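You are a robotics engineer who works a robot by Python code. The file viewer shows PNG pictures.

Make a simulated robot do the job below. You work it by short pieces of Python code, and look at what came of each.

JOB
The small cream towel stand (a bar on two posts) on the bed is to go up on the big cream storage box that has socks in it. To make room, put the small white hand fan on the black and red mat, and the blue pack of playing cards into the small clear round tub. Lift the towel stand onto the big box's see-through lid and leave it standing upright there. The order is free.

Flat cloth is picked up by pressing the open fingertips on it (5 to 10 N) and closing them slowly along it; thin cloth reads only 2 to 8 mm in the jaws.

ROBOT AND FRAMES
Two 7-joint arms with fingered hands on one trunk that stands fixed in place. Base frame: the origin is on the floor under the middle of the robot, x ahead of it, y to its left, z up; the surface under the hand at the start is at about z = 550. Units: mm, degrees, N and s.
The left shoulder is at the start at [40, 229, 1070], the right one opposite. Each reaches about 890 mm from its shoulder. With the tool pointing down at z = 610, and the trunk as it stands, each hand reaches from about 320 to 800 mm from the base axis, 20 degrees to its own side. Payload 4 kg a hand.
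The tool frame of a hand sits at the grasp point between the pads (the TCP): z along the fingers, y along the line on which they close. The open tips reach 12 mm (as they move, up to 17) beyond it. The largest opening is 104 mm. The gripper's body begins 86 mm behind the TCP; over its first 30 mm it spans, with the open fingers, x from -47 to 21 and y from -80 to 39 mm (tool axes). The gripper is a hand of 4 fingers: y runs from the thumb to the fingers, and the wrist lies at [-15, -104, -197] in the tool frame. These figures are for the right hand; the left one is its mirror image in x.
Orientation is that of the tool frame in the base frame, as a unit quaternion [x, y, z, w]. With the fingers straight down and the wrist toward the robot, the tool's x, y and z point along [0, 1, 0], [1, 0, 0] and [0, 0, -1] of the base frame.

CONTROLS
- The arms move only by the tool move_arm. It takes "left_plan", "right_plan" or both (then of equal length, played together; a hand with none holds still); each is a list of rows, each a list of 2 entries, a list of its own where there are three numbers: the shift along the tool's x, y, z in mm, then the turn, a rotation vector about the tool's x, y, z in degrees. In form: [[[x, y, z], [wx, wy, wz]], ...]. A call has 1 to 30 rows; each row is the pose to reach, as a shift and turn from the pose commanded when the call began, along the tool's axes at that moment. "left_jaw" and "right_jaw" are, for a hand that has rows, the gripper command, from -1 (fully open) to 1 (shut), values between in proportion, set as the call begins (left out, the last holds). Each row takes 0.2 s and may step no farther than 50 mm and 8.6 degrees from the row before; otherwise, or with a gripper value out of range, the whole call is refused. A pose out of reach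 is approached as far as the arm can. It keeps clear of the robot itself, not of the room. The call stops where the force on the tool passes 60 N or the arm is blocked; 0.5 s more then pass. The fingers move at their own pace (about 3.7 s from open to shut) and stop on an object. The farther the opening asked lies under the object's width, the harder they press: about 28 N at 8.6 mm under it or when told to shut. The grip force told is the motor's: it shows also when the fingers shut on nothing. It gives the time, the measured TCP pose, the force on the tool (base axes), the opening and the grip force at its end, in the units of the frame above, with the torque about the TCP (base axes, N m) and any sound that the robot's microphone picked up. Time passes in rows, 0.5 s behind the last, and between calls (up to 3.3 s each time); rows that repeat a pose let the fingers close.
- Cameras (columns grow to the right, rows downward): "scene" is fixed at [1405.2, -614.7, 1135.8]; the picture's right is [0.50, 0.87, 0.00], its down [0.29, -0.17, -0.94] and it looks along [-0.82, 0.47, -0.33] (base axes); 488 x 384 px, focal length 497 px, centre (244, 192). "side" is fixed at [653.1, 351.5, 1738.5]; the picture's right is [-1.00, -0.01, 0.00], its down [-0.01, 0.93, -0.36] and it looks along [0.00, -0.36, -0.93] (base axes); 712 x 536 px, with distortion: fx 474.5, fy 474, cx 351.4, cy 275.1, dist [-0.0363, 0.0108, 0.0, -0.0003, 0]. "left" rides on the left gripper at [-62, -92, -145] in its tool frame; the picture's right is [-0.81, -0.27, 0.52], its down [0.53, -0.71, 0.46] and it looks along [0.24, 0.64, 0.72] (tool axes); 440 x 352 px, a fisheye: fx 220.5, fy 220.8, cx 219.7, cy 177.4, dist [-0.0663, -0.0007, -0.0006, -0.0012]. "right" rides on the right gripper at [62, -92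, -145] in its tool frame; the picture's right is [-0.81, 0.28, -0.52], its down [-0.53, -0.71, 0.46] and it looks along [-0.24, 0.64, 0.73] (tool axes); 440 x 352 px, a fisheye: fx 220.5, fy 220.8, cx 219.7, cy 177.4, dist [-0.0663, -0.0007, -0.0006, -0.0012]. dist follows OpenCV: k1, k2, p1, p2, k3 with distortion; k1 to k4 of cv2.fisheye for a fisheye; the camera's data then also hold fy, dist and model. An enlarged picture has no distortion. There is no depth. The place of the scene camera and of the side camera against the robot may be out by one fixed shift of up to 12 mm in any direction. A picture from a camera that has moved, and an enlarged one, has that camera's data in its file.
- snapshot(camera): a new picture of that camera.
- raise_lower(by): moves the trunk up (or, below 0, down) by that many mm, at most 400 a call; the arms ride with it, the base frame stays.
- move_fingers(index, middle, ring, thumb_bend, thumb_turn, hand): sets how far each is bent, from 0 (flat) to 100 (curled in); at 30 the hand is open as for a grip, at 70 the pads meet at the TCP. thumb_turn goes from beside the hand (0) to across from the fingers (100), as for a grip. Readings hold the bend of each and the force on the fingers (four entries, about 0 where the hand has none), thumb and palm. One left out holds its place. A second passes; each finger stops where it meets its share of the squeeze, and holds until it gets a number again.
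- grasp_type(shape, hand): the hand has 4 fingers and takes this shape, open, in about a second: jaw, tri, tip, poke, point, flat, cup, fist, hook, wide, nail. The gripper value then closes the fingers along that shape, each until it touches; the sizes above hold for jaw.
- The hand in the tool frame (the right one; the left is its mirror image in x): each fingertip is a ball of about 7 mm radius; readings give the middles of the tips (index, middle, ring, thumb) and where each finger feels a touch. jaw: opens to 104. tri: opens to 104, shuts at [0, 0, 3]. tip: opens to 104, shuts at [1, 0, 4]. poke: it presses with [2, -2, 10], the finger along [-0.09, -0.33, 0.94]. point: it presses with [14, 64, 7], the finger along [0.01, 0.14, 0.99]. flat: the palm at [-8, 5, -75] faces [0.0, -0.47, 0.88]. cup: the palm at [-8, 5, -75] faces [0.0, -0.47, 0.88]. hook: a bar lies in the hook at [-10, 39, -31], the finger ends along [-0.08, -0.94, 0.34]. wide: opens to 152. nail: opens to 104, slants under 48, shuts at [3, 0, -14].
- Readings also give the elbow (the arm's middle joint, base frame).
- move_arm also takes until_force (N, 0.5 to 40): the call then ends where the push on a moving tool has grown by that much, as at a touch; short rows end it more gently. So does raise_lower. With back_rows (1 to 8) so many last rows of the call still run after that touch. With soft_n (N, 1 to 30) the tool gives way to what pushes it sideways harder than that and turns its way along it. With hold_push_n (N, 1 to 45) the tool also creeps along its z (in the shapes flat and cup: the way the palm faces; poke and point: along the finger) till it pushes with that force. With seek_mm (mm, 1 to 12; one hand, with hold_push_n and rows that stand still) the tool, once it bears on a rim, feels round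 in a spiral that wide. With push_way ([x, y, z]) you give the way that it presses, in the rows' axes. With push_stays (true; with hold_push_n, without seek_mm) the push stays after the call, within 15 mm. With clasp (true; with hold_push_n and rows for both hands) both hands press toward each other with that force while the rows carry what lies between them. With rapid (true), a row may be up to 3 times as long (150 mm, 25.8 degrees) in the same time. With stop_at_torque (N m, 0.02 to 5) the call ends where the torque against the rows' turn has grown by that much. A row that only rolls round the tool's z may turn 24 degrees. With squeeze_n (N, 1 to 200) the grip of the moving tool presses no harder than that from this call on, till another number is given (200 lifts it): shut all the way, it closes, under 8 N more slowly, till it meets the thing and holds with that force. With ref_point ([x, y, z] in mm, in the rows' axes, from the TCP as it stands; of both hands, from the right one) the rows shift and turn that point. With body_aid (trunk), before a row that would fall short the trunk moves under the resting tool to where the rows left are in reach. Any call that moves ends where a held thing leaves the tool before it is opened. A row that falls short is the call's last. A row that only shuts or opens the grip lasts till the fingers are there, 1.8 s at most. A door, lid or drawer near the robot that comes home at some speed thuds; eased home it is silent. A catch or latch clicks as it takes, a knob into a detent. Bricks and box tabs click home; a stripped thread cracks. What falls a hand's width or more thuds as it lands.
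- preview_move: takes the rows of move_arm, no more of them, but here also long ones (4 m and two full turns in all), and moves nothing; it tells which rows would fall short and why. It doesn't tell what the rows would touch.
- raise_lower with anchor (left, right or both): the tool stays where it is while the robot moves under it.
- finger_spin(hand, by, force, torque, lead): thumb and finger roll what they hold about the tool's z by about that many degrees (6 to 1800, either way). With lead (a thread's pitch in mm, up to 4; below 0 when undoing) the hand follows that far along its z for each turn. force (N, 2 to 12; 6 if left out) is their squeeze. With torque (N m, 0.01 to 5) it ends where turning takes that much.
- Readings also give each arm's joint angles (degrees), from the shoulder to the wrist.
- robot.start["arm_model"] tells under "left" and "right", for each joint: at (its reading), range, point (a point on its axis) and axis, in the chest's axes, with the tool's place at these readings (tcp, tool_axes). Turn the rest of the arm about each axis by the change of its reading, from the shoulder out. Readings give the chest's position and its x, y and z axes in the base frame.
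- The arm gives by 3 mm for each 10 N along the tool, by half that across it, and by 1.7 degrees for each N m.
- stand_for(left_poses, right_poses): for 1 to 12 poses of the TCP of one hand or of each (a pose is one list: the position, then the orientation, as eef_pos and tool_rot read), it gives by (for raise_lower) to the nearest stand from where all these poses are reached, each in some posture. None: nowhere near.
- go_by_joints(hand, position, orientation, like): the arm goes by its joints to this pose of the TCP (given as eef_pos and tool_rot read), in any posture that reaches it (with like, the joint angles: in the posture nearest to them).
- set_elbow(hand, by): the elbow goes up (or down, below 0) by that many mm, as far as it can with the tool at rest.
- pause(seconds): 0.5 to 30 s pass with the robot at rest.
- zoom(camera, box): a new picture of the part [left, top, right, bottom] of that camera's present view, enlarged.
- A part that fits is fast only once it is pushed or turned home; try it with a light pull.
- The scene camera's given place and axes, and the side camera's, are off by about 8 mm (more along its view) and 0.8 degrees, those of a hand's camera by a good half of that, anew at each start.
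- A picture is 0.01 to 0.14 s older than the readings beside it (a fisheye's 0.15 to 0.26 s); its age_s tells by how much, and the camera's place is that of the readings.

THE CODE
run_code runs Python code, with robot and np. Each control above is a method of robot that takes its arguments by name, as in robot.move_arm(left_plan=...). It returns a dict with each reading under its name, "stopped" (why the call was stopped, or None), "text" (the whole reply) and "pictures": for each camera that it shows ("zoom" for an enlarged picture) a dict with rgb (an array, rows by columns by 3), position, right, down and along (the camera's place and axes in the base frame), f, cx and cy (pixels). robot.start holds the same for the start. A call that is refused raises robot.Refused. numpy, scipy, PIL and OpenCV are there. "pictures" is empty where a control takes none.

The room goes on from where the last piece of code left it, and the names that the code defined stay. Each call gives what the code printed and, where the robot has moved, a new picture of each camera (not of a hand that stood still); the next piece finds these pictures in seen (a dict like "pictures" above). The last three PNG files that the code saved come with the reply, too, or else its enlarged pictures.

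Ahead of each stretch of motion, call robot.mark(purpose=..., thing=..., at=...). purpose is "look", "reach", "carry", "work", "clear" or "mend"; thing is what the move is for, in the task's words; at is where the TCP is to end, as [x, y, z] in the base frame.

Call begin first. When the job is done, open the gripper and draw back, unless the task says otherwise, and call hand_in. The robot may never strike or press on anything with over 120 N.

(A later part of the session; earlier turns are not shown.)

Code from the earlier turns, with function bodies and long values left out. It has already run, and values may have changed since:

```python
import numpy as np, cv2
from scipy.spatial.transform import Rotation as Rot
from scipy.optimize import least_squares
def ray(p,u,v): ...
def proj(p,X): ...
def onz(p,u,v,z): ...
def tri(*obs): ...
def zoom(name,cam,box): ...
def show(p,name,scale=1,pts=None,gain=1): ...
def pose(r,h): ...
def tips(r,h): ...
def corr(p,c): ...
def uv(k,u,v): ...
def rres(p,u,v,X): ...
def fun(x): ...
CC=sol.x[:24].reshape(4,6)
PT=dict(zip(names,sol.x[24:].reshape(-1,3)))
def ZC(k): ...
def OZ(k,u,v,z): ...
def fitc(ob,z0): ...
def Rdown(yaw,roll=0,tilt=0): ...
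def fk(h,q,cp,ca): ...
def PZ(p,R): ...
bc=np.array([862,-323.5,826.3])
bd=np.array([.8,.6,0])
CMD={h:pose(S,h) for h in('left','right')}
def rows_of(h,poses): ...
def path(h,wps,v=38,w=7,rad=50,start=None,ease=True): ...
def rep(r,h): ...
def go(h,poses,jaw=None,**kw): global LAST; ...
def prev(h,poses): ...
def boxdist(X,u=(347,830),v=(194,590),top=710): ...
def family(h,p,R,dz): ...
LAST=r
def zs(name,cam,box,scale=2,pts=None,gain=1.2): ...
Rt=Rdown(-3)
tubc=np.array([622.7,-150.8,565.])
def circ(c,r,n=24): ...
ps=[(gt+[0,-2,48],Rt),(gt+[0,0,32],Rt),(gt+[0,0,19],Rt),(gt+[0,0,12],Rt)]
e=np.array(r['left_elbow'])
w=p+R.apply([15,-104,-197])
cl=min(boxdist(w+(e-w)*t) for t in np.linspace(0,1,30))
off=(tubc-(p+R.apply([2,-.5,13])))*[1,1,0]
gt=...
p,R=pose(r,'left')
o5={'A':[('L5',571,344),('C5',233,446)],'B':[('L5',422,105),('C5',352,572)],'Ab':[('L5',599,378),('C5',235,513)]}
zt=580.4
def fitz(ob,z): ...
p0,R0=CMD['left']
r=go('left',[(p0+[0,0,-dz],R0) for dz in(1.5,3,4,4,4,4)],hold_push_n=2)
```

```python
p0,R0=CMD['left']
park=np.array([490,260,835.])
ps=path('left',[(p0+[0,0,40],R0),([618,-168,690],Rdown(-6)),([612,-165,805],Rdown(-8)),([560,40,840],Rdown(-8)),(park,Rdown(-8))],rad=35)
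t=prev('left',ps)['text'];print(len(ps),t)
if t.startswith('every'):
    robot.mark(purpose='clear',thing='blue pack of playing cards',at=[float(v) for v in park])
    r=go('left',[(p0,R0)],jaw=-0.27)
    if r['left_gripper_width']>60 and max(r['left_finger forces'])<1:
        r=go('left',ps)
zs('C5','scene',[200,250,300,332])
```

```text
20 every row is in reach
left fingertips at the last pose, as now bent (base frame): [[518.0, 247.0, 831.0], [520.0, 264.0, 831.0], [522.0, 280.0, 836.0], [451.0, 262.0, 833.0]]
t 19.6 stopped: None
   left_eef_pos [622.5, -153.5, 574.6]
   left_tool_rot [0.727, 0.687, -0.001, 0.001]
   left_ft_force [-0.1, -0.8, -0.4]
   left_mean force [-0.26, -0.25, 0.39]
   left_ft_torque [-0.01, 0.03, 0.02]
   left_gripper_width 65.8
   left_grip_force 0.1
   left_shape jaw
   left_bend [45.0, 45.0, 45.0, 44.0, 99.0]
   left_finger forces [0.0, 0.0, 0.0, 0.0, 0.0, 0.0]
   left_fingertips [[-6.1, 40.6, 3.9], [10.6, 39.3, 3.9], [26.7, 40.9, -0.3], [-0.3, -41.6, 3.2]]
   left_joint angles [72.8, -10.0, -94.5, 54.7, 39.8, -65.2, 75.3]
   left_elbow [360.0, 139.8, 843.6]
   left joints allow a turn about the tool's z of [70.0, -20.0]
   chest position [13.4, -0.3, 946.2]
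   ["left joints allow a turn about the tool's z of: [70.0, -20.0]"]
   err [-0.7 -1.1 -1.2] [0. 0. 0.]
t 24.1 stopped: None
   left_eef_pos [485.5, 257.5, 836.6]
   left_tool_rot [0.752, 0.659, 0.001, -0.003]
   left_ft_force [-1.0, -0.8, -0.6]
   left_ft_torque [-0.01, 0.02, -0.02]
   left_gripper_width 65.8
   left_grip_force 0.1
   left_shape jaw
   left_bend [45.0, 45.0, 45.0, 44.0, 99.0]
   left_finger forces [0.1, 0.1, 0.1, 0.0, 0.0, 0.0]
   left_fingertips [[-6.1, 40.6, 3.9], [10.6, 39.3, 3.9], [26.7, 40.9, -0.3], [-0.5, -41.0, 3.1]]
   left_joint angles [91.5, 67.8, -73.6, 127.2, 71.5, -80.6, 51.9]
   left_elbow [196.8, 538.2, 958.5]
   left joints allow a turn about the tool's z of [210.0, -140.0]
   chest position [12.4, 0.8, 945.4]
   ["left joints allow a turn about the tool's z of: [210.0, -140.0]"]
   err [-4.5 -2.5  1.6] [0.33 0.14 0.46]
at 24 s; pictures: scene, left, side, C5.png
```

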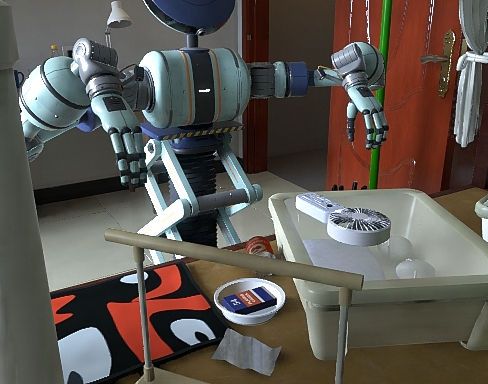

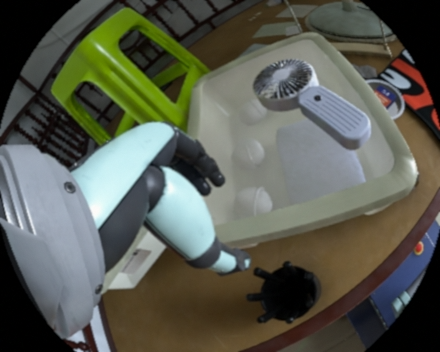

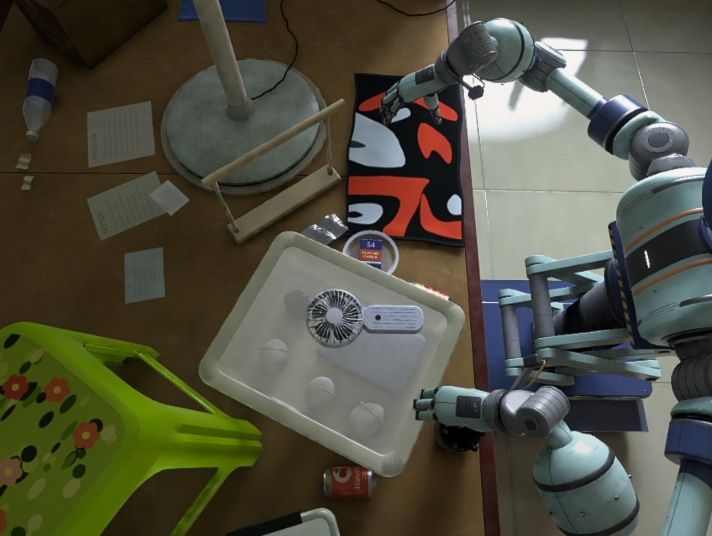

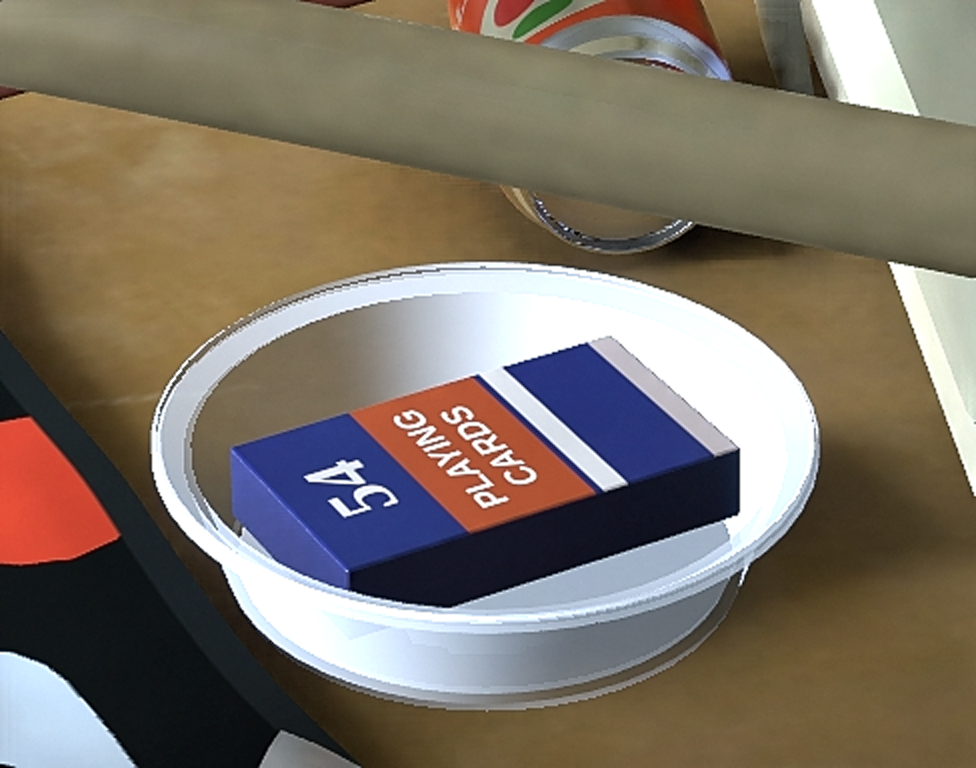

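```python
print(CMD['right'][0],LAST['right_eef_pos'],LAST['right_tool_rot'])
CMD['right']=pose(LAST,'right')
Rf=Rdown(90);gf=np.array([598,63.5,729.])
ps=path('right',[([585,20,850],Rdown(80)),(gf+[0,0,40],Rf)],rad=60,w=7.5)
t=prev('right',ps+[(gf,Rf)])['text'];print(len(ps),t)
print(prev('right',[ps[5],ps[-1],(gf,Rf),(gf+[0,0,60],Rf),([500,-250,770],Rdown(60)),([490,-430,640],Rdown(20)),([490,-430,580],Rdown(20))])['text'])
if t.startswith('every'):
    robot.mark(purpose='reach',thing='small white hand fan',at=[float(v) for v in gf])
    r=go('right',ps,jaw=-0.65)
    pts=np.r_[[PT['button'],PT['hub']],tips(r,'right')]
    zs('R6','right',[95,150,265,330],pts=pts,gain=1.0);zs('C6','scene',[285,160,400,255],pts=pts,gain=1.0)
```

```text
[ 538.9 -361.   872.5] [538.3, -360.5, 872.3] [0.707, 0.707, -0.002, 0.0]
15 every row is in reach
right fingertips at the last pose, as now bent (base frame): [[590.0, 121.0, 726.0], [607.0, 122.0, 725.0], [624.0, 122.0, 729.0], [597.0, 4.0, 728.0]]
every row is in reach
right fingertips at the last pose, as now bent (base frame): [[541.0, -405.0, 578.0], [548.0, -421.0, 577.0], [554.0, -437.0, 581.0], [434.0, -451.0, 579.0]]
t 27.6 stopped: None
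   right_eef_pos [598.9, 63.6, 768.5]
   right_tool_rot [-0.001, 1.0, -0.001, 0.0]
   right_ft_force [0.1, 0.2, -0.3]
   right_ft_torque [-0.02, 0.01, 0.0]
   right_gripper_width 85.0
   right_grip_force 0.1
   right_shape jaw
   right_bend [37.0, 37.0, 37.0, 37.0, 98.0]
   right_finger forces [0.0, 0.0, 0.0, 0.0, 0.0, 0.0]
   right_fingertips [[6.5, 49.6, 4.3], [-11.4, 50.0, 4.7], [-26.9, 51.4, 0.3], [0.8, -50.4, 3.4]]
   right_joint angles [72.2, 4.1, -48.6, 64.1, 78.1, -86.8, -40.5]
   right_elbow [372.7, -231.3, 857.3]
   right joints allow a turn about the tool's z of [170.0, -30.0]
   chest position [12.6, 0.8, 945.5]
   ["right joints allow a turn about the tool's z of: [170.0, -30.0]"]
   err [ 0.9  0.1 -0.5] [-0.11  0.    0.11]
R6 [[654.0, 298.0], [920.0, 436.0], [694.0, 103.0], [741.0, 133.0], [790.0, 150.0], [601.0, 459.0]]
C6 [[384.0, 364.0], [623.0, 453.0], [489.0, 240.0], [533.0, 260.0], [576.0, 260.0], [219.0, 307.0]]
at 28 s; pictures: scene, right, side, R6.png, C6.png
```

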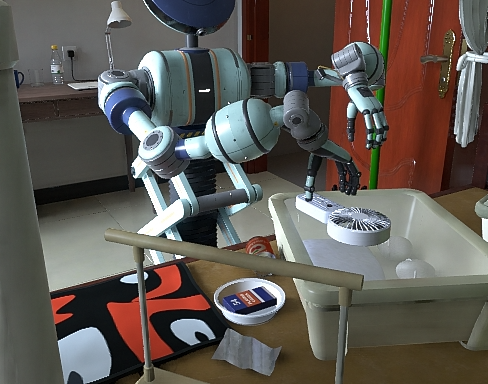

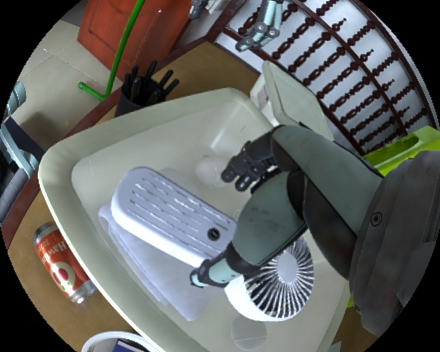

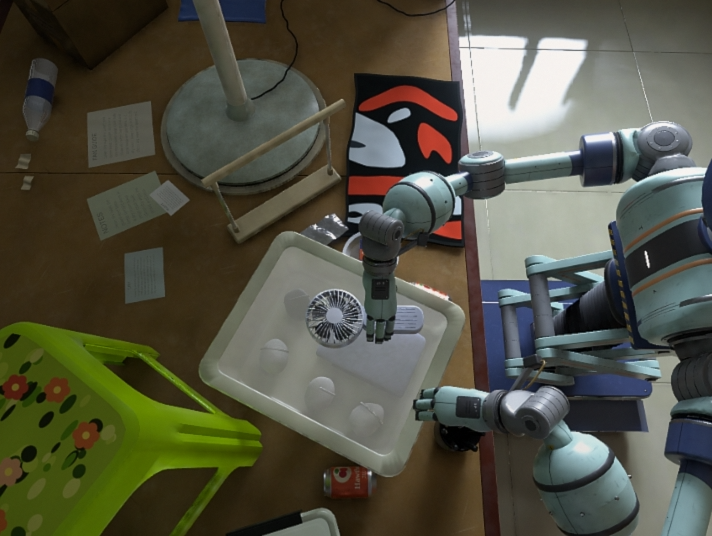

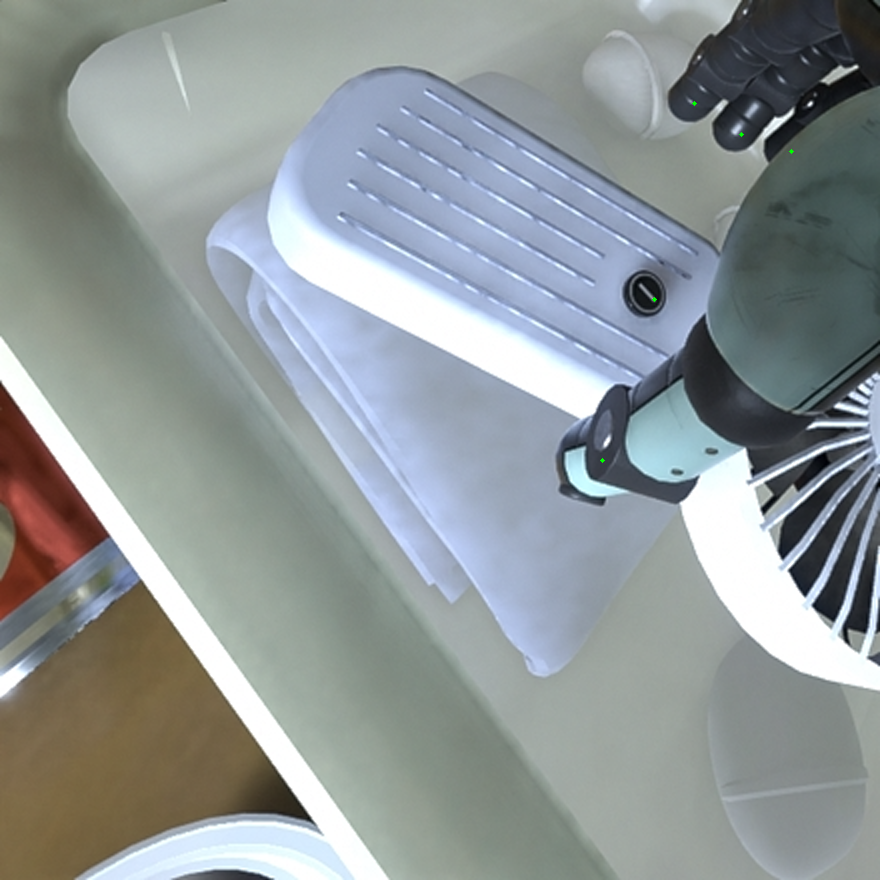

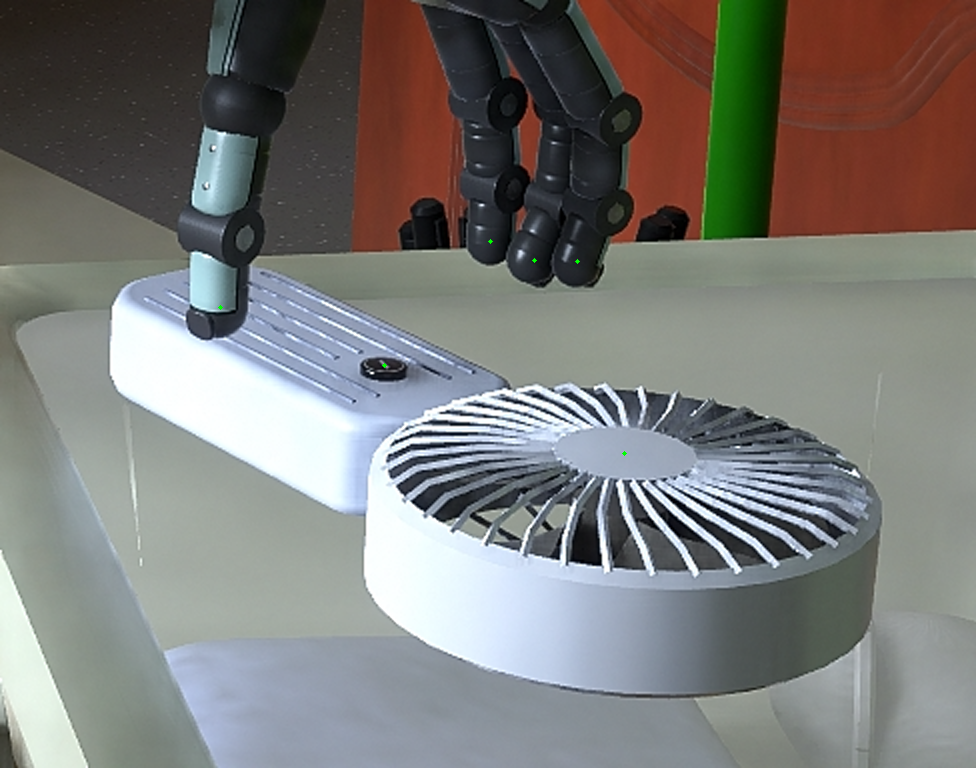

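```python
gf=np.array([599.5,63.5,729.])
r=go('right',[(gf+[0,0,dz],Rf) for dz in(30,15,4,0)])
if not r['stopped']:
    r=go('right',[(gf,Rf)]*2,jaw=1,squeeze_n=28)
zs('C6','scene',[285,160,400,255],gain=1.0)
```

```text
t 29.4 stopped: None
   right_eef_pos [597.8, 64.2, 729.3]
   right_tool_rot [0.0, 1.0, -0.001, 0.0]
   right_ft_force [-0.3, -0.9, -0.3]
   right_ft_torque [0.0, 0.02, 0.01]
   right_gripper_width 85.0
   right_grip_force 0.1
   right_shape jaw
   right_bend [37.0, 37.0, 37.0, 37.0, 98.0]
   right_finger forces [0.0, 0.1, 0.0, 0.0, 0.0, 0.0]
   right_fingertips [[6.5, 49.6, 4.3], [-11.4, 50.0, 4.7], [-26.9, 51.4, 0.3], [0.8, -50.4, 3.4]]
   right_joint angles [68.4, 4.6, -49.5, 64.5, 76.5, -84.1, -42.4]
   right_elbow [366.4, -235.0, 835.9]
   right joints allow a turn about the tool's z of [170.0, -30.0]
   chest position [12.5, 0.9, 945.4]
   ["right joints allow a turn about the tool's z of: [170.0, -30.0]"]
   err [-1.7  0.7  0.3] [-0.11  0.    0.  ]
t 31.5 stopped: None
   right_eef_pos [596.8, 62.5, 728.5]
   right_tool_rot [-0.001, 1.0, -0.002, 0.0]
   right_ft_force [-0.7, -0.5, 0.7]
   right_mean force [-0.09, -0.04, 0.14]
   right_ft_torque [-0.08, -0.01, 0.06]
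   right_gripper_width 48.0
   right_grip_force 28.0
   right_shape jaw
   right_bend [50.0, 50.0, 51.0, 52.0, 99.0]
   right_finger forces [15.8, 7.9, 3.9, 0.1, 27.7, 0.1]
   right_fingertips [[5.4, 32.2, 3.9], [-11.1, 32.9, 3.7], [-28.5, 32.2, -0.4], [1.2, -36.4, 3.2]]
   right_touch [[5.9, 29.1, 3.5], [-10.7, 28.4, 4.5], [-27.1, 27.6, -0.1], [1.2, -31.8, 3.1]]
   right_joint angles [68.6, 4.5, -49.5, 64.2, 76.6, -84.2, -42.6]
   right_elbow [368.4, -229.5, 838.0]
   right joints allow a turn about the tool's z of [170.0, -30.0]
   chest position [12.6, 0.9, 945.5]
   ["right joints allow a turn about the tool's z of: [170.0, -30.0]"]
   err [-2.7 -1.  -0.5] [-0.23  0.    0.11]
at 32 s; pictures: scene, right, side, C6.png
```

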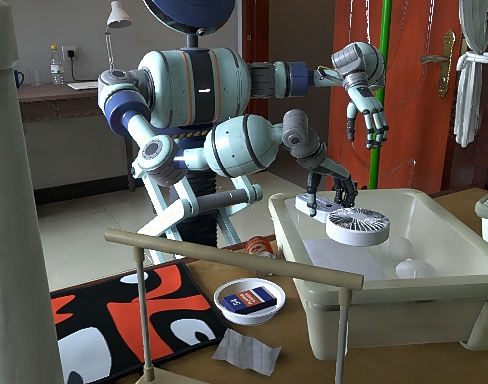

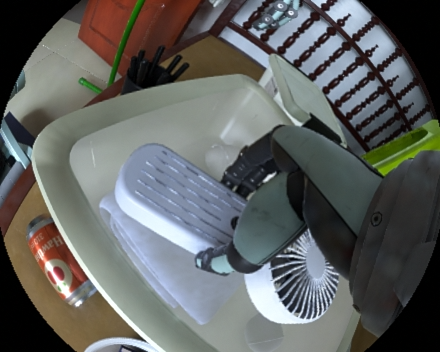

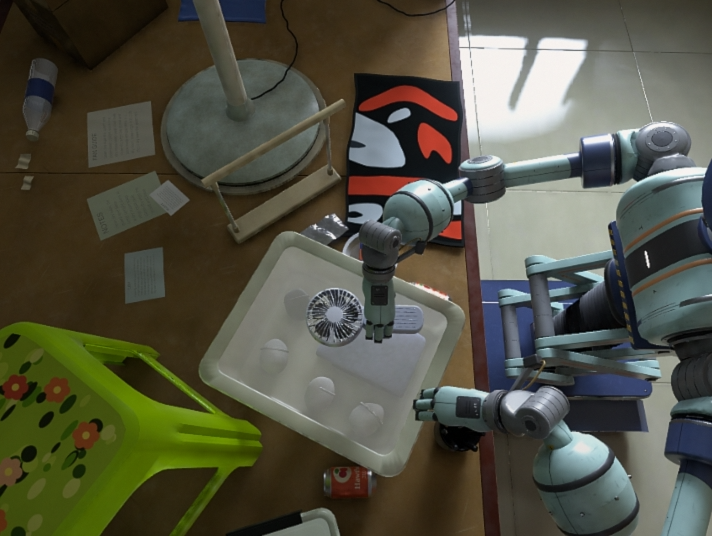

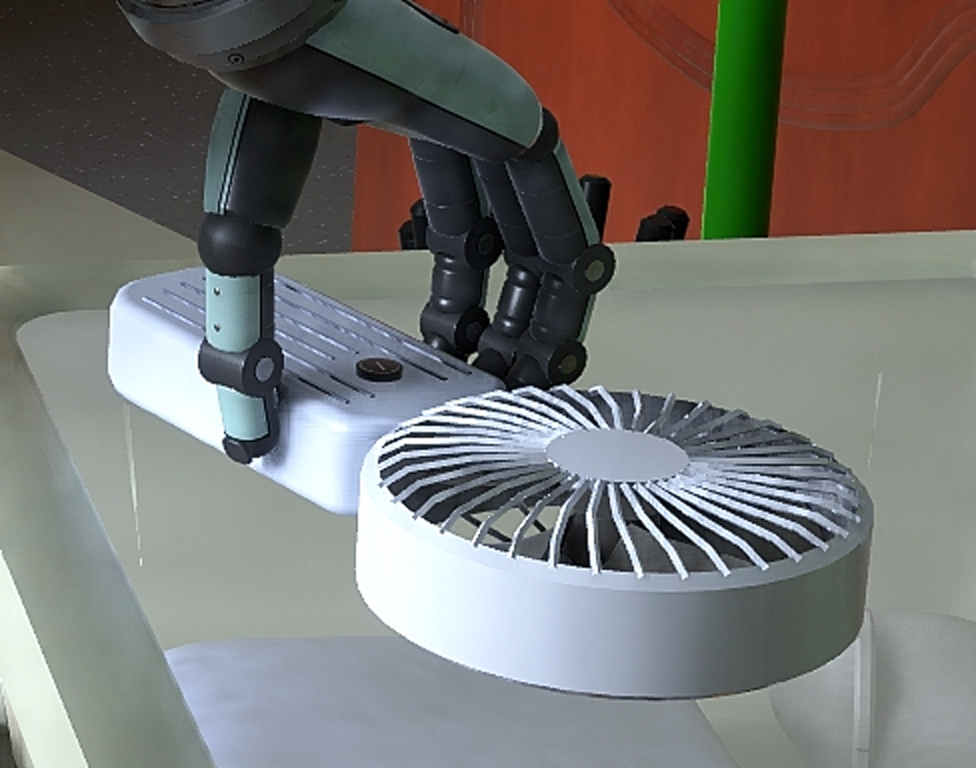

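```python
pm=np.array([520,-430,579.]);Rm=Rdown(15)
robot.mark(purpose='carry',thing='small white hand fan',at=[float(v) for v in pm])
r=go('right',[(gf+d,Rf) for d in([-1,0,7],[-2,-1,22],[-4,-5,40],[-7,-14,52])])
p,R=pose(r,'right')
zs('C7','scene',[275,140,390,235],gain=1.0,pts=p+R.apply([[-106.5,-2.5,-21],[-12,-1,-13.6]]))
```

```text
t 32.8 stopped: None
   right_eef_pos [590.9, 49.3, 781.6]
   right_tool_rot [0.0, 1.0, -0.001, -0.001]
   right_ft_force [0.7, -0.4, -1.3]
   right_ft_torque [0.01, 0.04, 0.0]
   right_gripper_width 47.8
   right_grip_force 27.5
   right_shape jaw
   right_bend [50.0, 50.0, 51.0, 52.0, 100.0]
   right_finger forces [15.9, 7.9, 3.7, 0.0, 27.4, 0.1]
   right_fingertips [[5.4, 32.2, 3.9], [-11.1, 32.9, 3.7], [-28.5, 32.2, -0.4], [1.2, -36.4, 3.2]]
   right_touch [[6.0, 28.5, 4.4], [-11.7, 28.1, 4.2], [-27.5, 27.6, -0.7], [1.4, -31.6, 2.7]]
   right_joint angles [72.4, 6.8, -48.3, 68.1, 79.7, -88.2, -38.5]
   right_elbow [373.3, -246.1, 861.5]
   right joints allow a turn about the tool's z of [170.0, -40.0]
   chest position [12.7, -0.2, 944.4]
   ["right joints allow a turn about the tool's z of: [170.0, -40.0]"]
   err [-1.6 -0.2  0.6] [-0.11  0.11  0.  ]
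C7 [[656.0, 425.0], [419.0, 347.0]]
at 33 s; pictures: scene, right, side, C7.png
```

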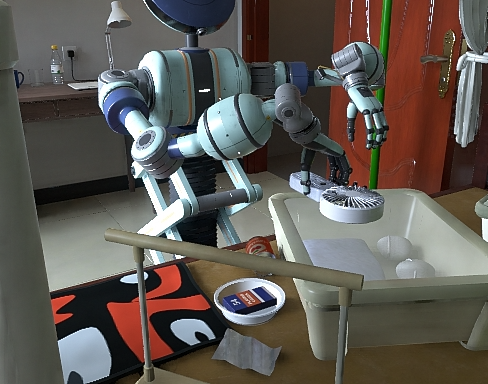

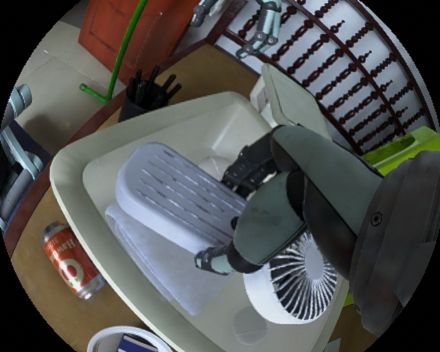

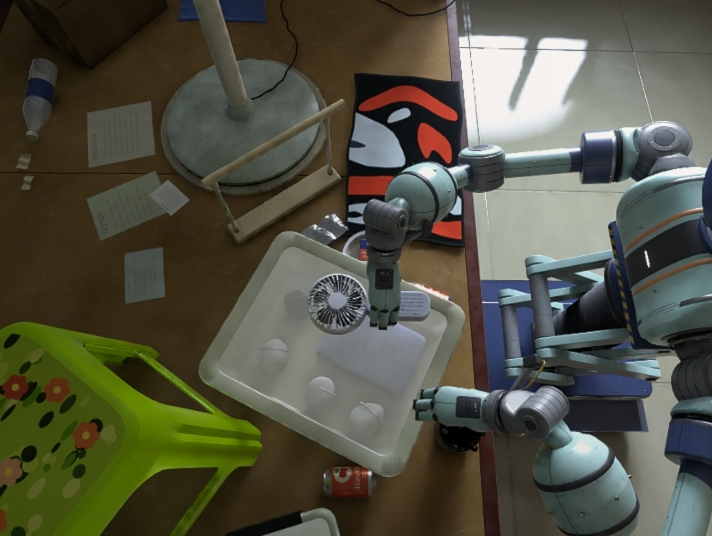

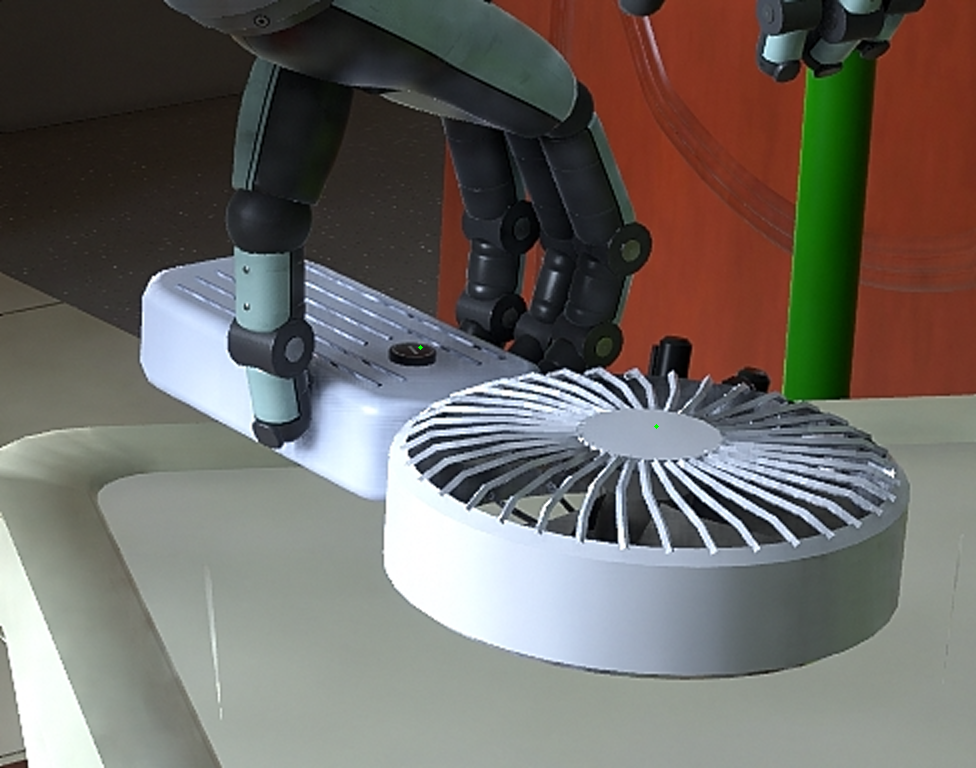

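```python
pm=np.array([510,-440,579.])
ps=path('right',[([535,-190,790],Rdown(55)),([512,-400,700],Rdown(22)),(pm+[0,0,50],Rm),(pm+[0,0,12],Rm)],rad=50)
t=prev('right',ps+[(pm,Rm)])['text'];print(len(ps),t)
if t.startswith('every'):
    r=go('right',ps)
    if not r['stopped'] and r['right_ft_force'][2]<1.5:
        r=go('right',[(pm+[0,0,dz],Rm) for dz in(8,4,1,-1,-3,-5)],until_force=2.5)
zs('C8','scene',[40,225,240,384],gain=1.1);zs('D8','side',[320,60,500,255],scale=1.3,gain=1.2)
```

```text
18 every row is in reach
right fingertips at the last pose, as now bent (base frame): [[538.0, -427.0, 576.0], [544.0, -443.0, 576.0], [548.0, -459.0, 580.0], [474.0, -449.0, 577.0]]
t 36.9 stopped: None
   right_eef_pos [509.3, -440.8, 591.8]
   right_tool_rot [0.609, 0.793, -0.001, 0.0]
   right_ft_force [1.1, 0.1, -1.8]
   right_ft_torque [0.05, 0.02, -0.01]
   right_gripper_width 47.6
   right_grip_force 27.9
   right_shape jaw
   right_bend [51.0, 50.0, 51.0, 52.0, 100.0]
   right_finger forces [15.1, 8.4, 4.4, 0.0, 27.7, 0.0]
   right_fingertips [[5.4, 32.2, 3.9], [-11.1, 32.9, 3.7], [-27.3, 33.0, 0.4], [-0.5, -35.4, 3.3]]
   right_touch [[5.6, 28.0, 3.6], [-11.2, 28.3, 4.1], [-27.7, 29.1, -0.7], [0.3, -32.4, 3.3]]
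   right_joint angles [12.8, 71.0, -22.6, 101.2, 67.3, -47.5, 4.0]
   right_elbow [94.4, -550.8, 830.5]
   right joints allow a turn about the tool's z of [100.0, -160.0]
   chest position [12.4, -0.3, 944.5]
   ["right joints allow a turn about the tool's z of: [100.0, -160.0]"]
   err [-0.7 -0.8  0.8] [-0.09  0.07 -0.05]
t 39.0 stopped: stopped in row 6 (right hand): the force on the tool changed by as much as was asked; the commanded pose now lies on the row's line, as far along as the tool got
   right_eef_pos [509.7, -440.2, 577.6]
   right_tool_rot [0.608, 0.794, -0.001, 0.0]
   right_ft_force [-0.1, -0.6, 0.3]
   right_ft_torque [0.0, 0.04, -0.04]
   right_gripper_width 47.6
   right_grip_force 28.4
   right_shape jaw
   right_bend [51.0, 50.0, 50.0, 52.0, 100.0]
   right_finger forces [14.9, 8.3, 4.3, 0.1, 27.9, 0.0]
   right_fingertips [[5.4, 32.2, 3.9], [-11.1, 32.9, 3.7], [-27.3, 33.0, 0.4], [-0.5, -35.4, 3.3]]
   right_touch [[5.4, 27.8, 4.1], [-10.4, 28.3, 4.2], [-27.3, 27.5, 0.3], [-0.3, -32.6, 3.4]]
   right_joint angles [12.4, 69.6, -23.3, 100.0, 66.1, -46.5, 3.5]
   right_elbow [94.6, -545.5, 824.5]
   right joints allow a turn about the tool's z of [170.0, -160.0]
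   chest position [12.3, -0.2, 944.5]
   ["right joints allow a turn about the tool's z of: [170.0, -160.0]", "stopped in row 6 (right hand): the force on the tool changed by as much as was asked; the commanded pose now lies on the row's line, as far along as the tool got"]
   err [-0.3 -0.2  3.6] [-0.09  0.07  0.11]
at 39 s; pictures: scene, right, side, C8.png, D8.png
```

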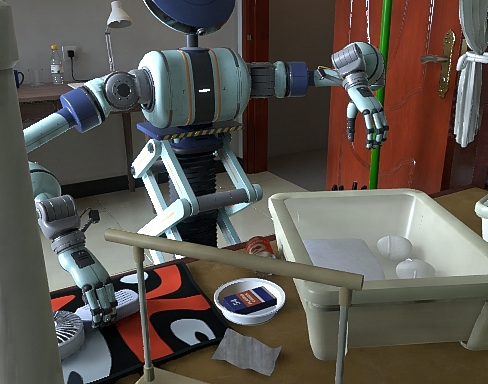

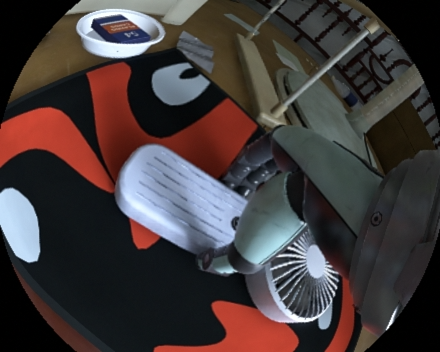

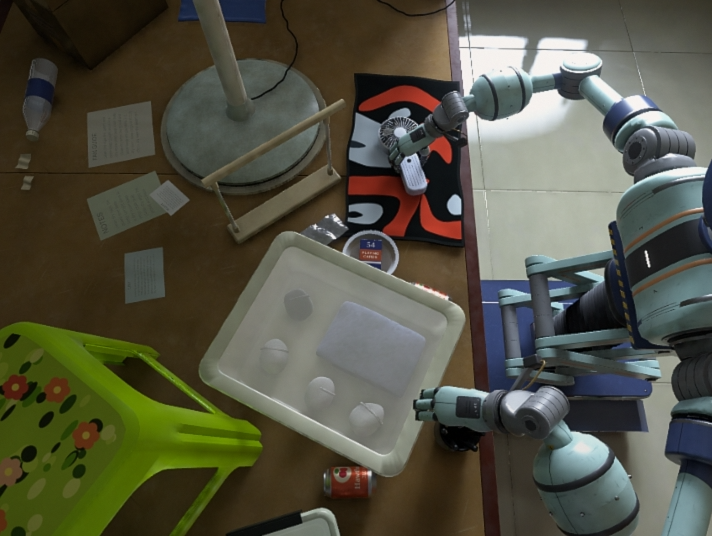

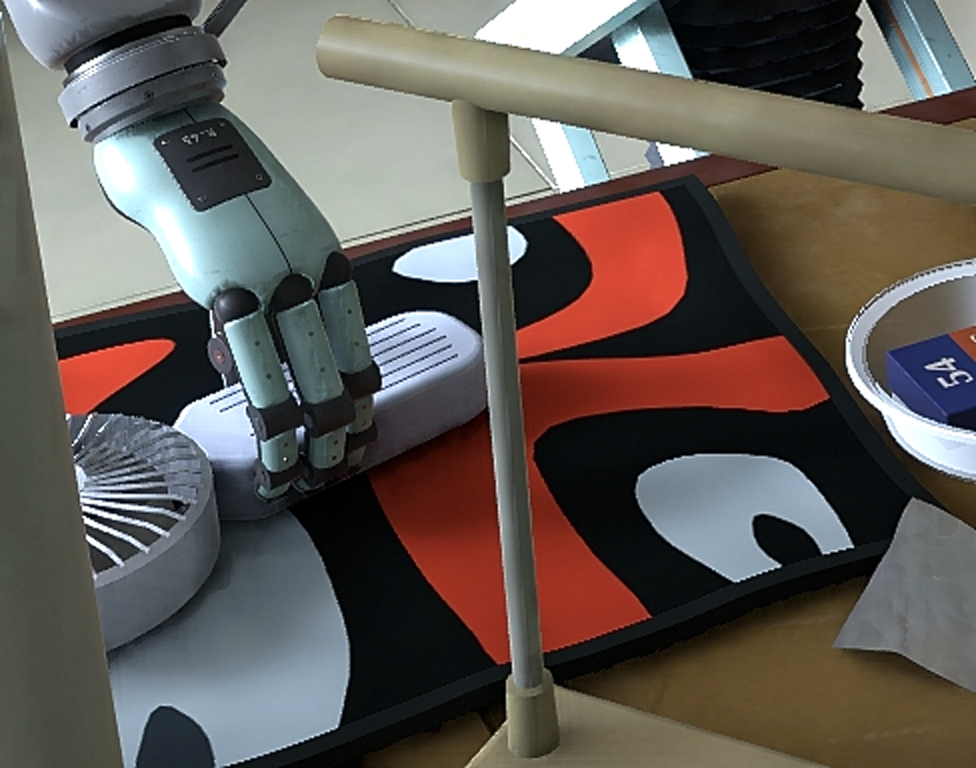

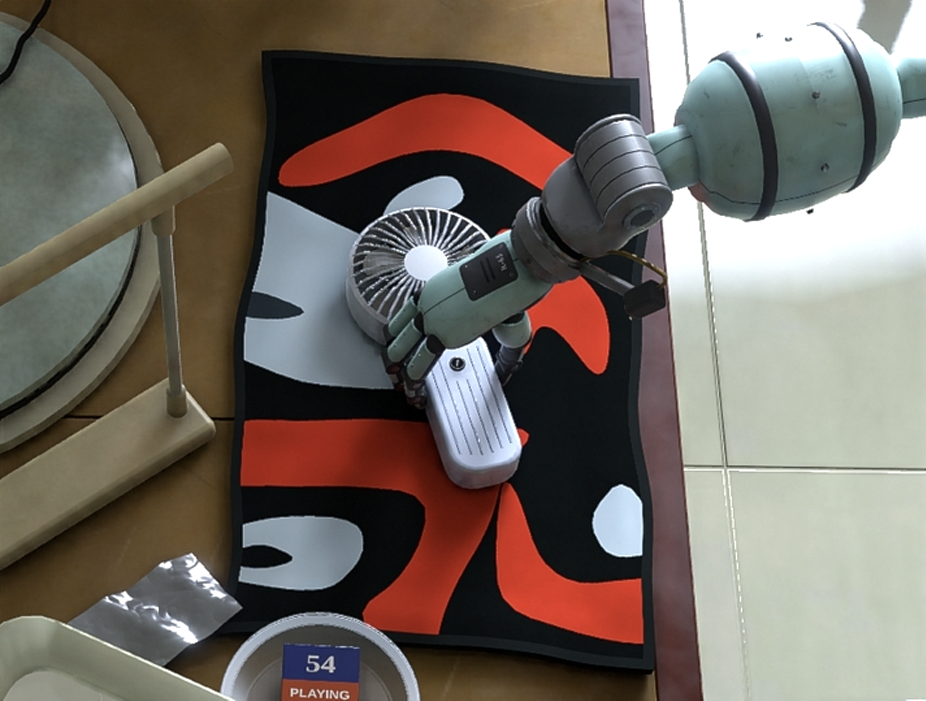

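```python
p0,R0=CMD['right']
Rs=Rdown(-53.1,33,20);zs_=Rs.apply([0,0,1])
gs=bc-5*bd+3*zs_
Rz=lambda a:Rot.from_euler('z',a,degrees=True)
print(gs,gs+Rs.apply([-15,-104,-197]),np.linalg.norm(gs+Rs.apply([-15,-104,-197])-[39,-229,945]))
up=(p0+[2,6,70],R0)
ps1=[(p0+[0,0,10],R0),(p0+[0,0,30],R0),(p0+[0,1,52],R0),up]
ps2=path('right',[([545,-380,760],Rdown(-5,10,3)),([700,-290,885],Rdown(-45,30,16)),(gs-85*zs_,Rs),(gs-45*zs_,Rs)],start=up,rad=45)
pl=np.array([704,112,gs[2]+160])
t=prev('right',ps1+ps2+[(gs,Rs)])['text'];print(len(ps2),t)
print(prev('right',[up,ps2[5],ps2[10],ps2[-1],(gs,Rs),(gs+[-8,0,60],Rs),(gs+[-30,0,195],Rz(5)*Rs),([770,-110,1035],Rz(45)*Rs),(pl+[0,0,40],Rz(80)*Rs),(pl,Rz(80)*Rs)])['text'])
if t.startswith('every'):
    robot.mark(purpose='clear',thing='small white hand fan',at=[float(v) for v in up[0]])
    r=go('right',[(p0,R0)],jaw=-0.45)
    if r['right_gripper_width']>66 and max(r['right_finger forces'])<1:
        r=go('right',ps1)
        robot.mark(purpose='reach',thing='small cream towel stand',at=[float(v) for v in gs])
        r=go('right',ps2,jaw=-0.05)
        pts=np.r_[[PT['barN'],PT['barF'],bc,bc-60*bd,bc+60*bd,PT['sockF'],PT['baseF']],tips(r,'right')]
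        zs('C9','scene',[150,160,310,286],pts=pts);zs('D9','side',[190,85,360,215],scale=1.3,pts=pts,gain=1.5)
        rp=corr(robot.snapshot(camera='right')['pictures']['right'],CC[3]);show(rp,'R9',2,pts=pts,gain=1.4)
```

```text
[ 859.74 -327.11  823.94] [ 683.36 -227.89  918.24] 644.9172279518225
16 every row is in reach
right fingertips at the last pose, as now bent (base frame): [[881.0, -346.0, 839.0], [871.0, -359.0, 835.0], [858.0, -369.0, 834.0], [843.0, -304.0, 801.0]]
every row is in reach
right fingertips at the last pose, as now bent (base frame): [[725.0, 130.0, 999.0], [736.0, 118.0, 995.0], [744.0, 103.0, 993.0], [677.0, 99.0, 961.0]]
t 40.4 stopped: None
   right_eef_pos [509.9, -440.7, 577.4]
   right_tool_rot [0.608, 0.794, -0.001, 0.001]
   right_ft_force [-0.3, 0.7, 0.0]
   right_mean force [0.04, 0.15, 0.12]
   right_ft_torque [-0.02, -0.03, 0.0]
   right_gripper_width 77.5
   right_grip_force 0.1
   right_shape jaw
   right_bend [41.0, 41.0, 41.0, 40.0, 99.0]
   right_finger forces [0.0, 0.1, 0.0, 0.0, 0.0, 0.1]
   right_fingertips [[6.4, 44.7, 4.1], [-10.8, 45.3, 4.0], [-27.8, 45.5, -0.1], [-0.2, -46.5, 2.5]]
   right_joint angles [12.3, 69.8, -23.2, 100.0, 66.2, -46.3, 3.3]
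   right_elbow [94.6, -545.5, 824.5]
   right joints allow a turn about the tool's z of [170.0, -160.0]
   chest position [12.3, -0.2, 944.5]
   ["right joints allow a turn about the tool's z of: [170.0, -160.0]"]
   err [ 0.2 -0.5 -0.2] [-0.07 -0.09  0.  ]
t 41.7 stopped: None
   right_eef_pos [511.5, -433.9, 647.9]
   right_tool_rot [0.608, 0.794, -0.001, 0.002]
   right_ft_force [0.7, 0.3, -0.8]
   right_ft_torque [0.04, -0.03, 0.03]
   right_gripper_width 77.5
   right_grip_force 0.0
   right_shape jaw
   right_bend [41.0, 41.0, 41.0, 40.0, 99.0]
   right_finger forces [0.0, 0.1, 0.1, 0.1, 0.0, 0.0]
   right_fingertips [[6.4, 44.7, 4.1], [-10.8, 45.3, 4.0], [-27.6, 44.9, 1.5], [-0.2, -46.5, 2.5]]
   right_joint angles [16.4, 74.2, -20.5, 105.5, 69.9, -53.3, 6.8]
   right_elbow [97.3, -559.9, 854.5]
   right joints allow a turn about the tool's z of [90.0, -170.0]
   chest position [12.3, -0.2, 944.5]
   ["right joints allow a turn about the tool's z of: [90.0, -170.0]"]
   err [-0.2  0.3  0.3] [-0.14 -0.18  0.  ]
t 45.4 stopped: None
   right_eef_pos [832.3, -317.8, 859.5]
   right_tool_rot [0.88, 0.346, 0.245, 0.212]
   right_ft_force [-0.1, 0.7, 0.2]
   right_ft_torque [0.02, 0.04, -0.01]
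   right_gripper_width 54.8
   right_grip_force 0.0
   right_shape jaw
   right_bend [49.0, 49.0, 49.0, 49.0, 100.0]
   right_finger forces [0.0, 0.0, 0.1, 0.1, 0.0, 0.1]
   right_fingertips [[6.1, 35.2, 3.5], [-10.6, 35.4, 3.9], [-27.3, 35.1, 0.8], [1.0, -34.4, 3.2]]
   right_joint angles [70.4, 18.3, -40.2, 59.7, -12.3, -71.4, 74.8]
   right_elbow [360.1, -317.0, 854.0]
   right joints allow a turn about the tool's z of [30.0, -110.0]
   chest position [12.6, -0.3, 944.4]
   ["right joints allow a turn about the tool's z of: [30.0, -110.0]"]
   err [-1.31  0.14  0.1 ] [-0.01  0.18  0.03]
C9 [[-252.0, 455.0], [1292.0, 744.0], [506.0, 598.0], [273.0, 553.0], [755.0, 647.0], [1184.0, 879.0], [1126.0, 1674.0], [434.0, 396.0], [365.0, 411.0], [296.0, 412.0], [520.0, 451.0]]
D9 [[831.0, 102.0], [82.0, 533.0], [438.0, 327.0], [553.0, 260.0], [320.0, 396.0], [146.0, 554.0], [262.0, 781.0], [434.0, 224.0], [463.0, 208.0], [495.0, 191.0], [532.0, 367.0]]
at 45 s; pictures: scene, right, side, C9.png, D9.png, R9.png
```

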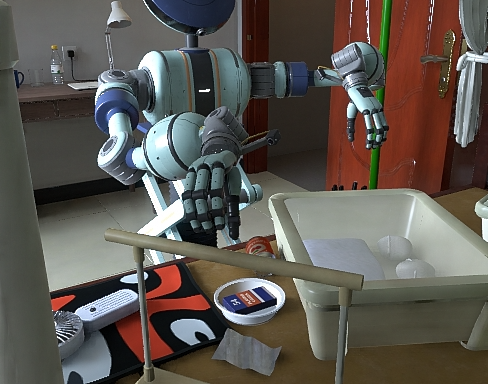

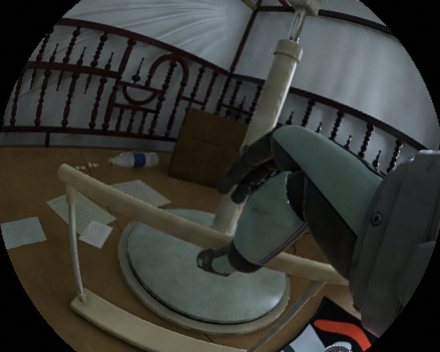

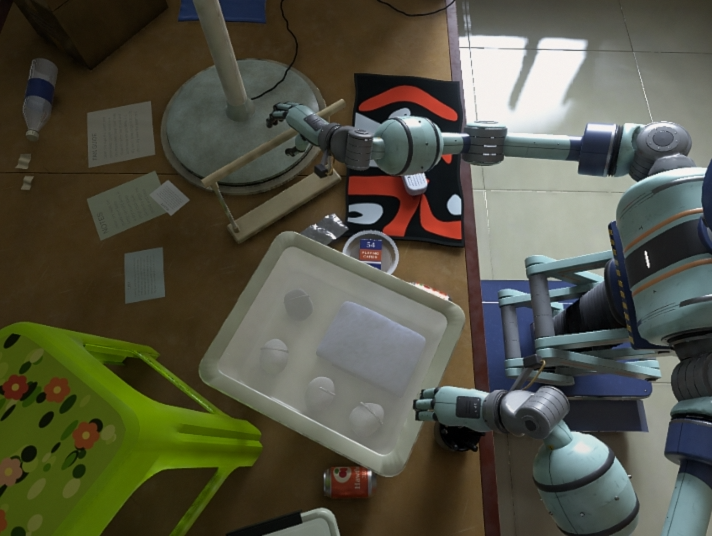

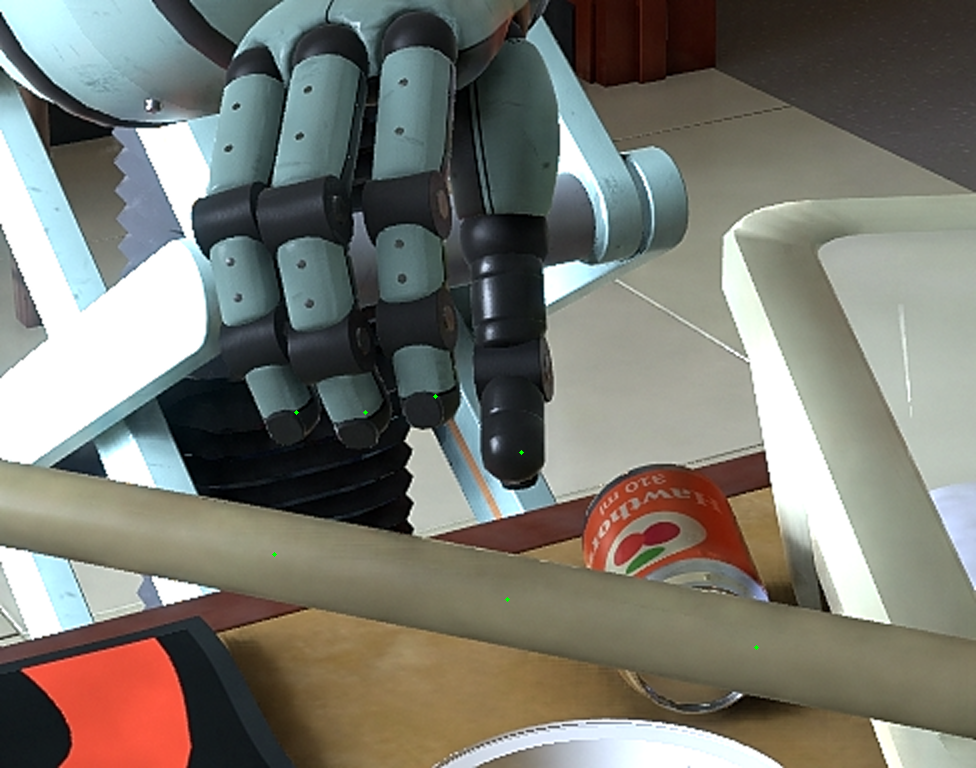

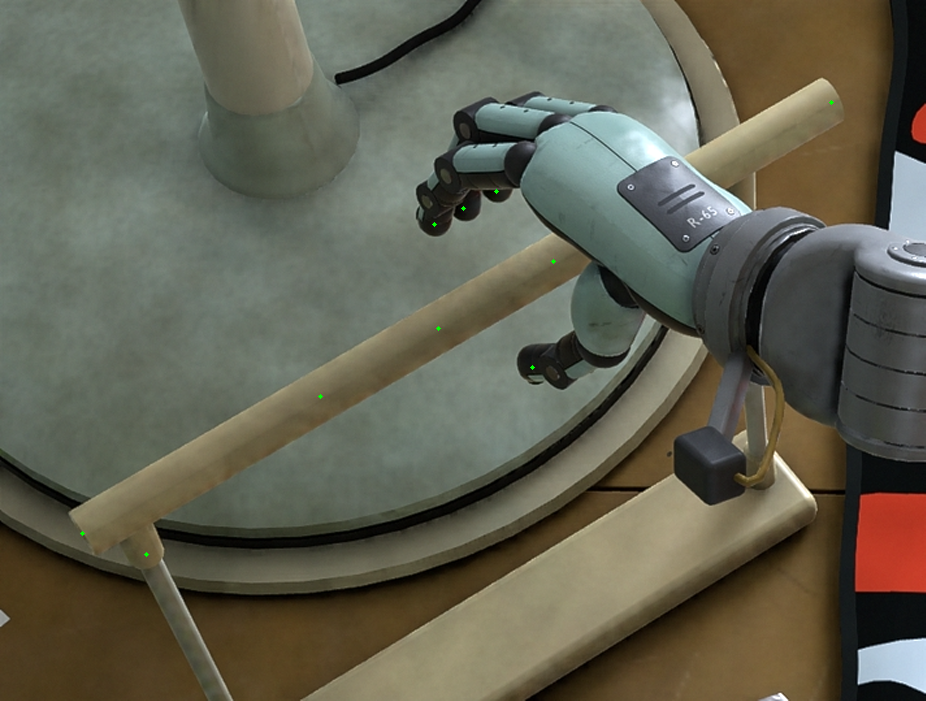

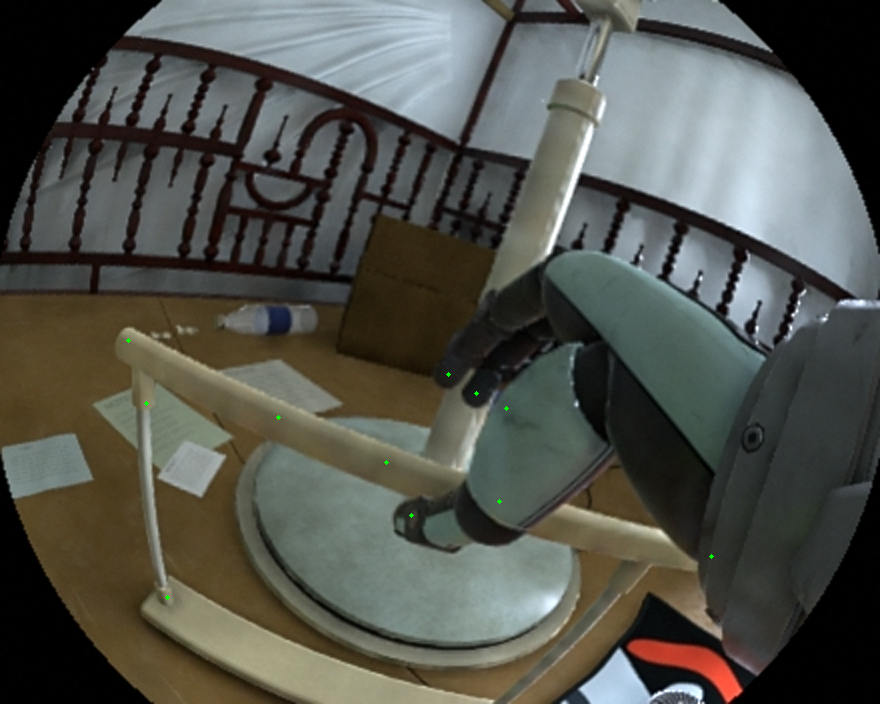

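```python
g2=gs+[1,0,0]
r=go('right',[(g2-d*zs_,Rs) for d in(35,20,8,2,0)],jaw=0.15)
p,R=pose(r,'right');print('bar in tool',R.inv().apply(bc-p))
if not r['stopped'] and max(r['right_finger forces'])<0.5 and abs(R.inv().apply(bc-p)[1])<3:
    r=go('right',[(g2,Rs)]*2,jaw=1,squeeze_n=28)
pts=np.r_[[PT['barN'],PT['barF'],bc,bc-60*bd,bc+60*bd,PT['sockF'],PT['baseF'],PT['baseN']]]
zs('C9','scene',[150,160,310,286],pts=pts);zs('D9','side',[180,85,390,250],scale=1.3,pts=pts,gain=1.5);zs('R9','right',[150,170,290,300],gain=1.5)
```

```text
t 46.7 stopped: None
   right_eef_pos [859.0, -328.8, 822.3]
   right_tool_rot [0.88, 0.347, 0.246, 0.211]
   right_ft_force [-0.1, -0.2, 0.7]
   right_ft_torque [0.02, 0.01, 0.0]
   right_gripper_width 43.6
   right_grip_force 0.1
   right_shape jaw
   right_bend [53.0, 53.0, 53.0, 53.0, 100.0]
   right_finger forces [0.0, 0.1, 0.0, 0.1, 0.0, 0.0]
   right_fingertips [[6.4, 28.1, 4.6], [-11.1, 29.1, 4.3], [-27.0, 30.4, 1.2], [0.2, -30.1, 3.5]]
   right_joint angles [71.6, 15.1, -40.9, 46.9, -14.8, -62.2, 78.6]
   right_elbow [367.0, -298.0, 859.2]
   right joints allow a turn about the tool's z of [10.0, -60.0]
   chest position [12.6, -0.3, 944.4]
   ["right joints allow a turn about the tool's z of: [10.0, -60.0]"]
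   err [-1.74 -1.69 -1.64] [0.1  0.14 0.18]
bar in tool [ 6.85  0.14 -2.48]
t 50.0 stopped: None
   right_eef_pos [860.4, -328.9, 823.7]
   right_tool_rot [0.88, 0.347, 0.246, 0.211]
   right_ft_force [0.1, -0.2, 0.1]
   right_mean force [-0.01, -0.02, -0.14]
   right_ft_torque [-0.01, -0.01, 0.02]
   right_gripper_width 5.5
   right_grip_force 27.8
   right_shape jaw
   right_bend [72.0, 73.0, 72.0, 66.0, 100.0]
   right_finger forces [12.7, 0.0, 1.7, 0.0, 20.4, 0.0]
   right_fingertips [[7.0, 2.5, 1.0], [-9.9, 0.2, 0.7], [-26.0, 1.9, -1.4], [-0.6, -5.7, -0.3]]
   right_touch [[8.7, 10.0, -13.2], None, [-29.8, 14.9, -23.3], [0.4, -5.8, -8.8]]
   right_joint angles [71.9, 15.0, -40.8, 46.6, -14.9, -62.0, 78.6]
   right_elbow [366.2, -296.4, 860.7]
   right joints allow a turn about the tool's z of [10.0, -60.0]
   chest position [13.1, -0.4, 944.4]
   ["right joints allow a turn about the tool's z of: [10.0, -60.0]"]
   err [-0.34 -1.79 -0.24] [0.1  0.14 0.18]
C9 [[-252.0, 455.0], [1292.0, 744.0], [506.0, 598.0], [273.0, 553.0], [755.0, 647.0], [1184.0, 879.0], [1126.0, 1674.0], [-5.0, 1336.0]]
D9 [[711.0, 81.0], [120.0, 421.0], [401.0, 259.0], [492.0, 206.0], [308.0, 313.0], [171.0, 438.0], [263.0, 617.0], [655.0, 377.0]]
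at 50 s; pictures: scene, right, side, C9.png, D9.png, R9.png
```

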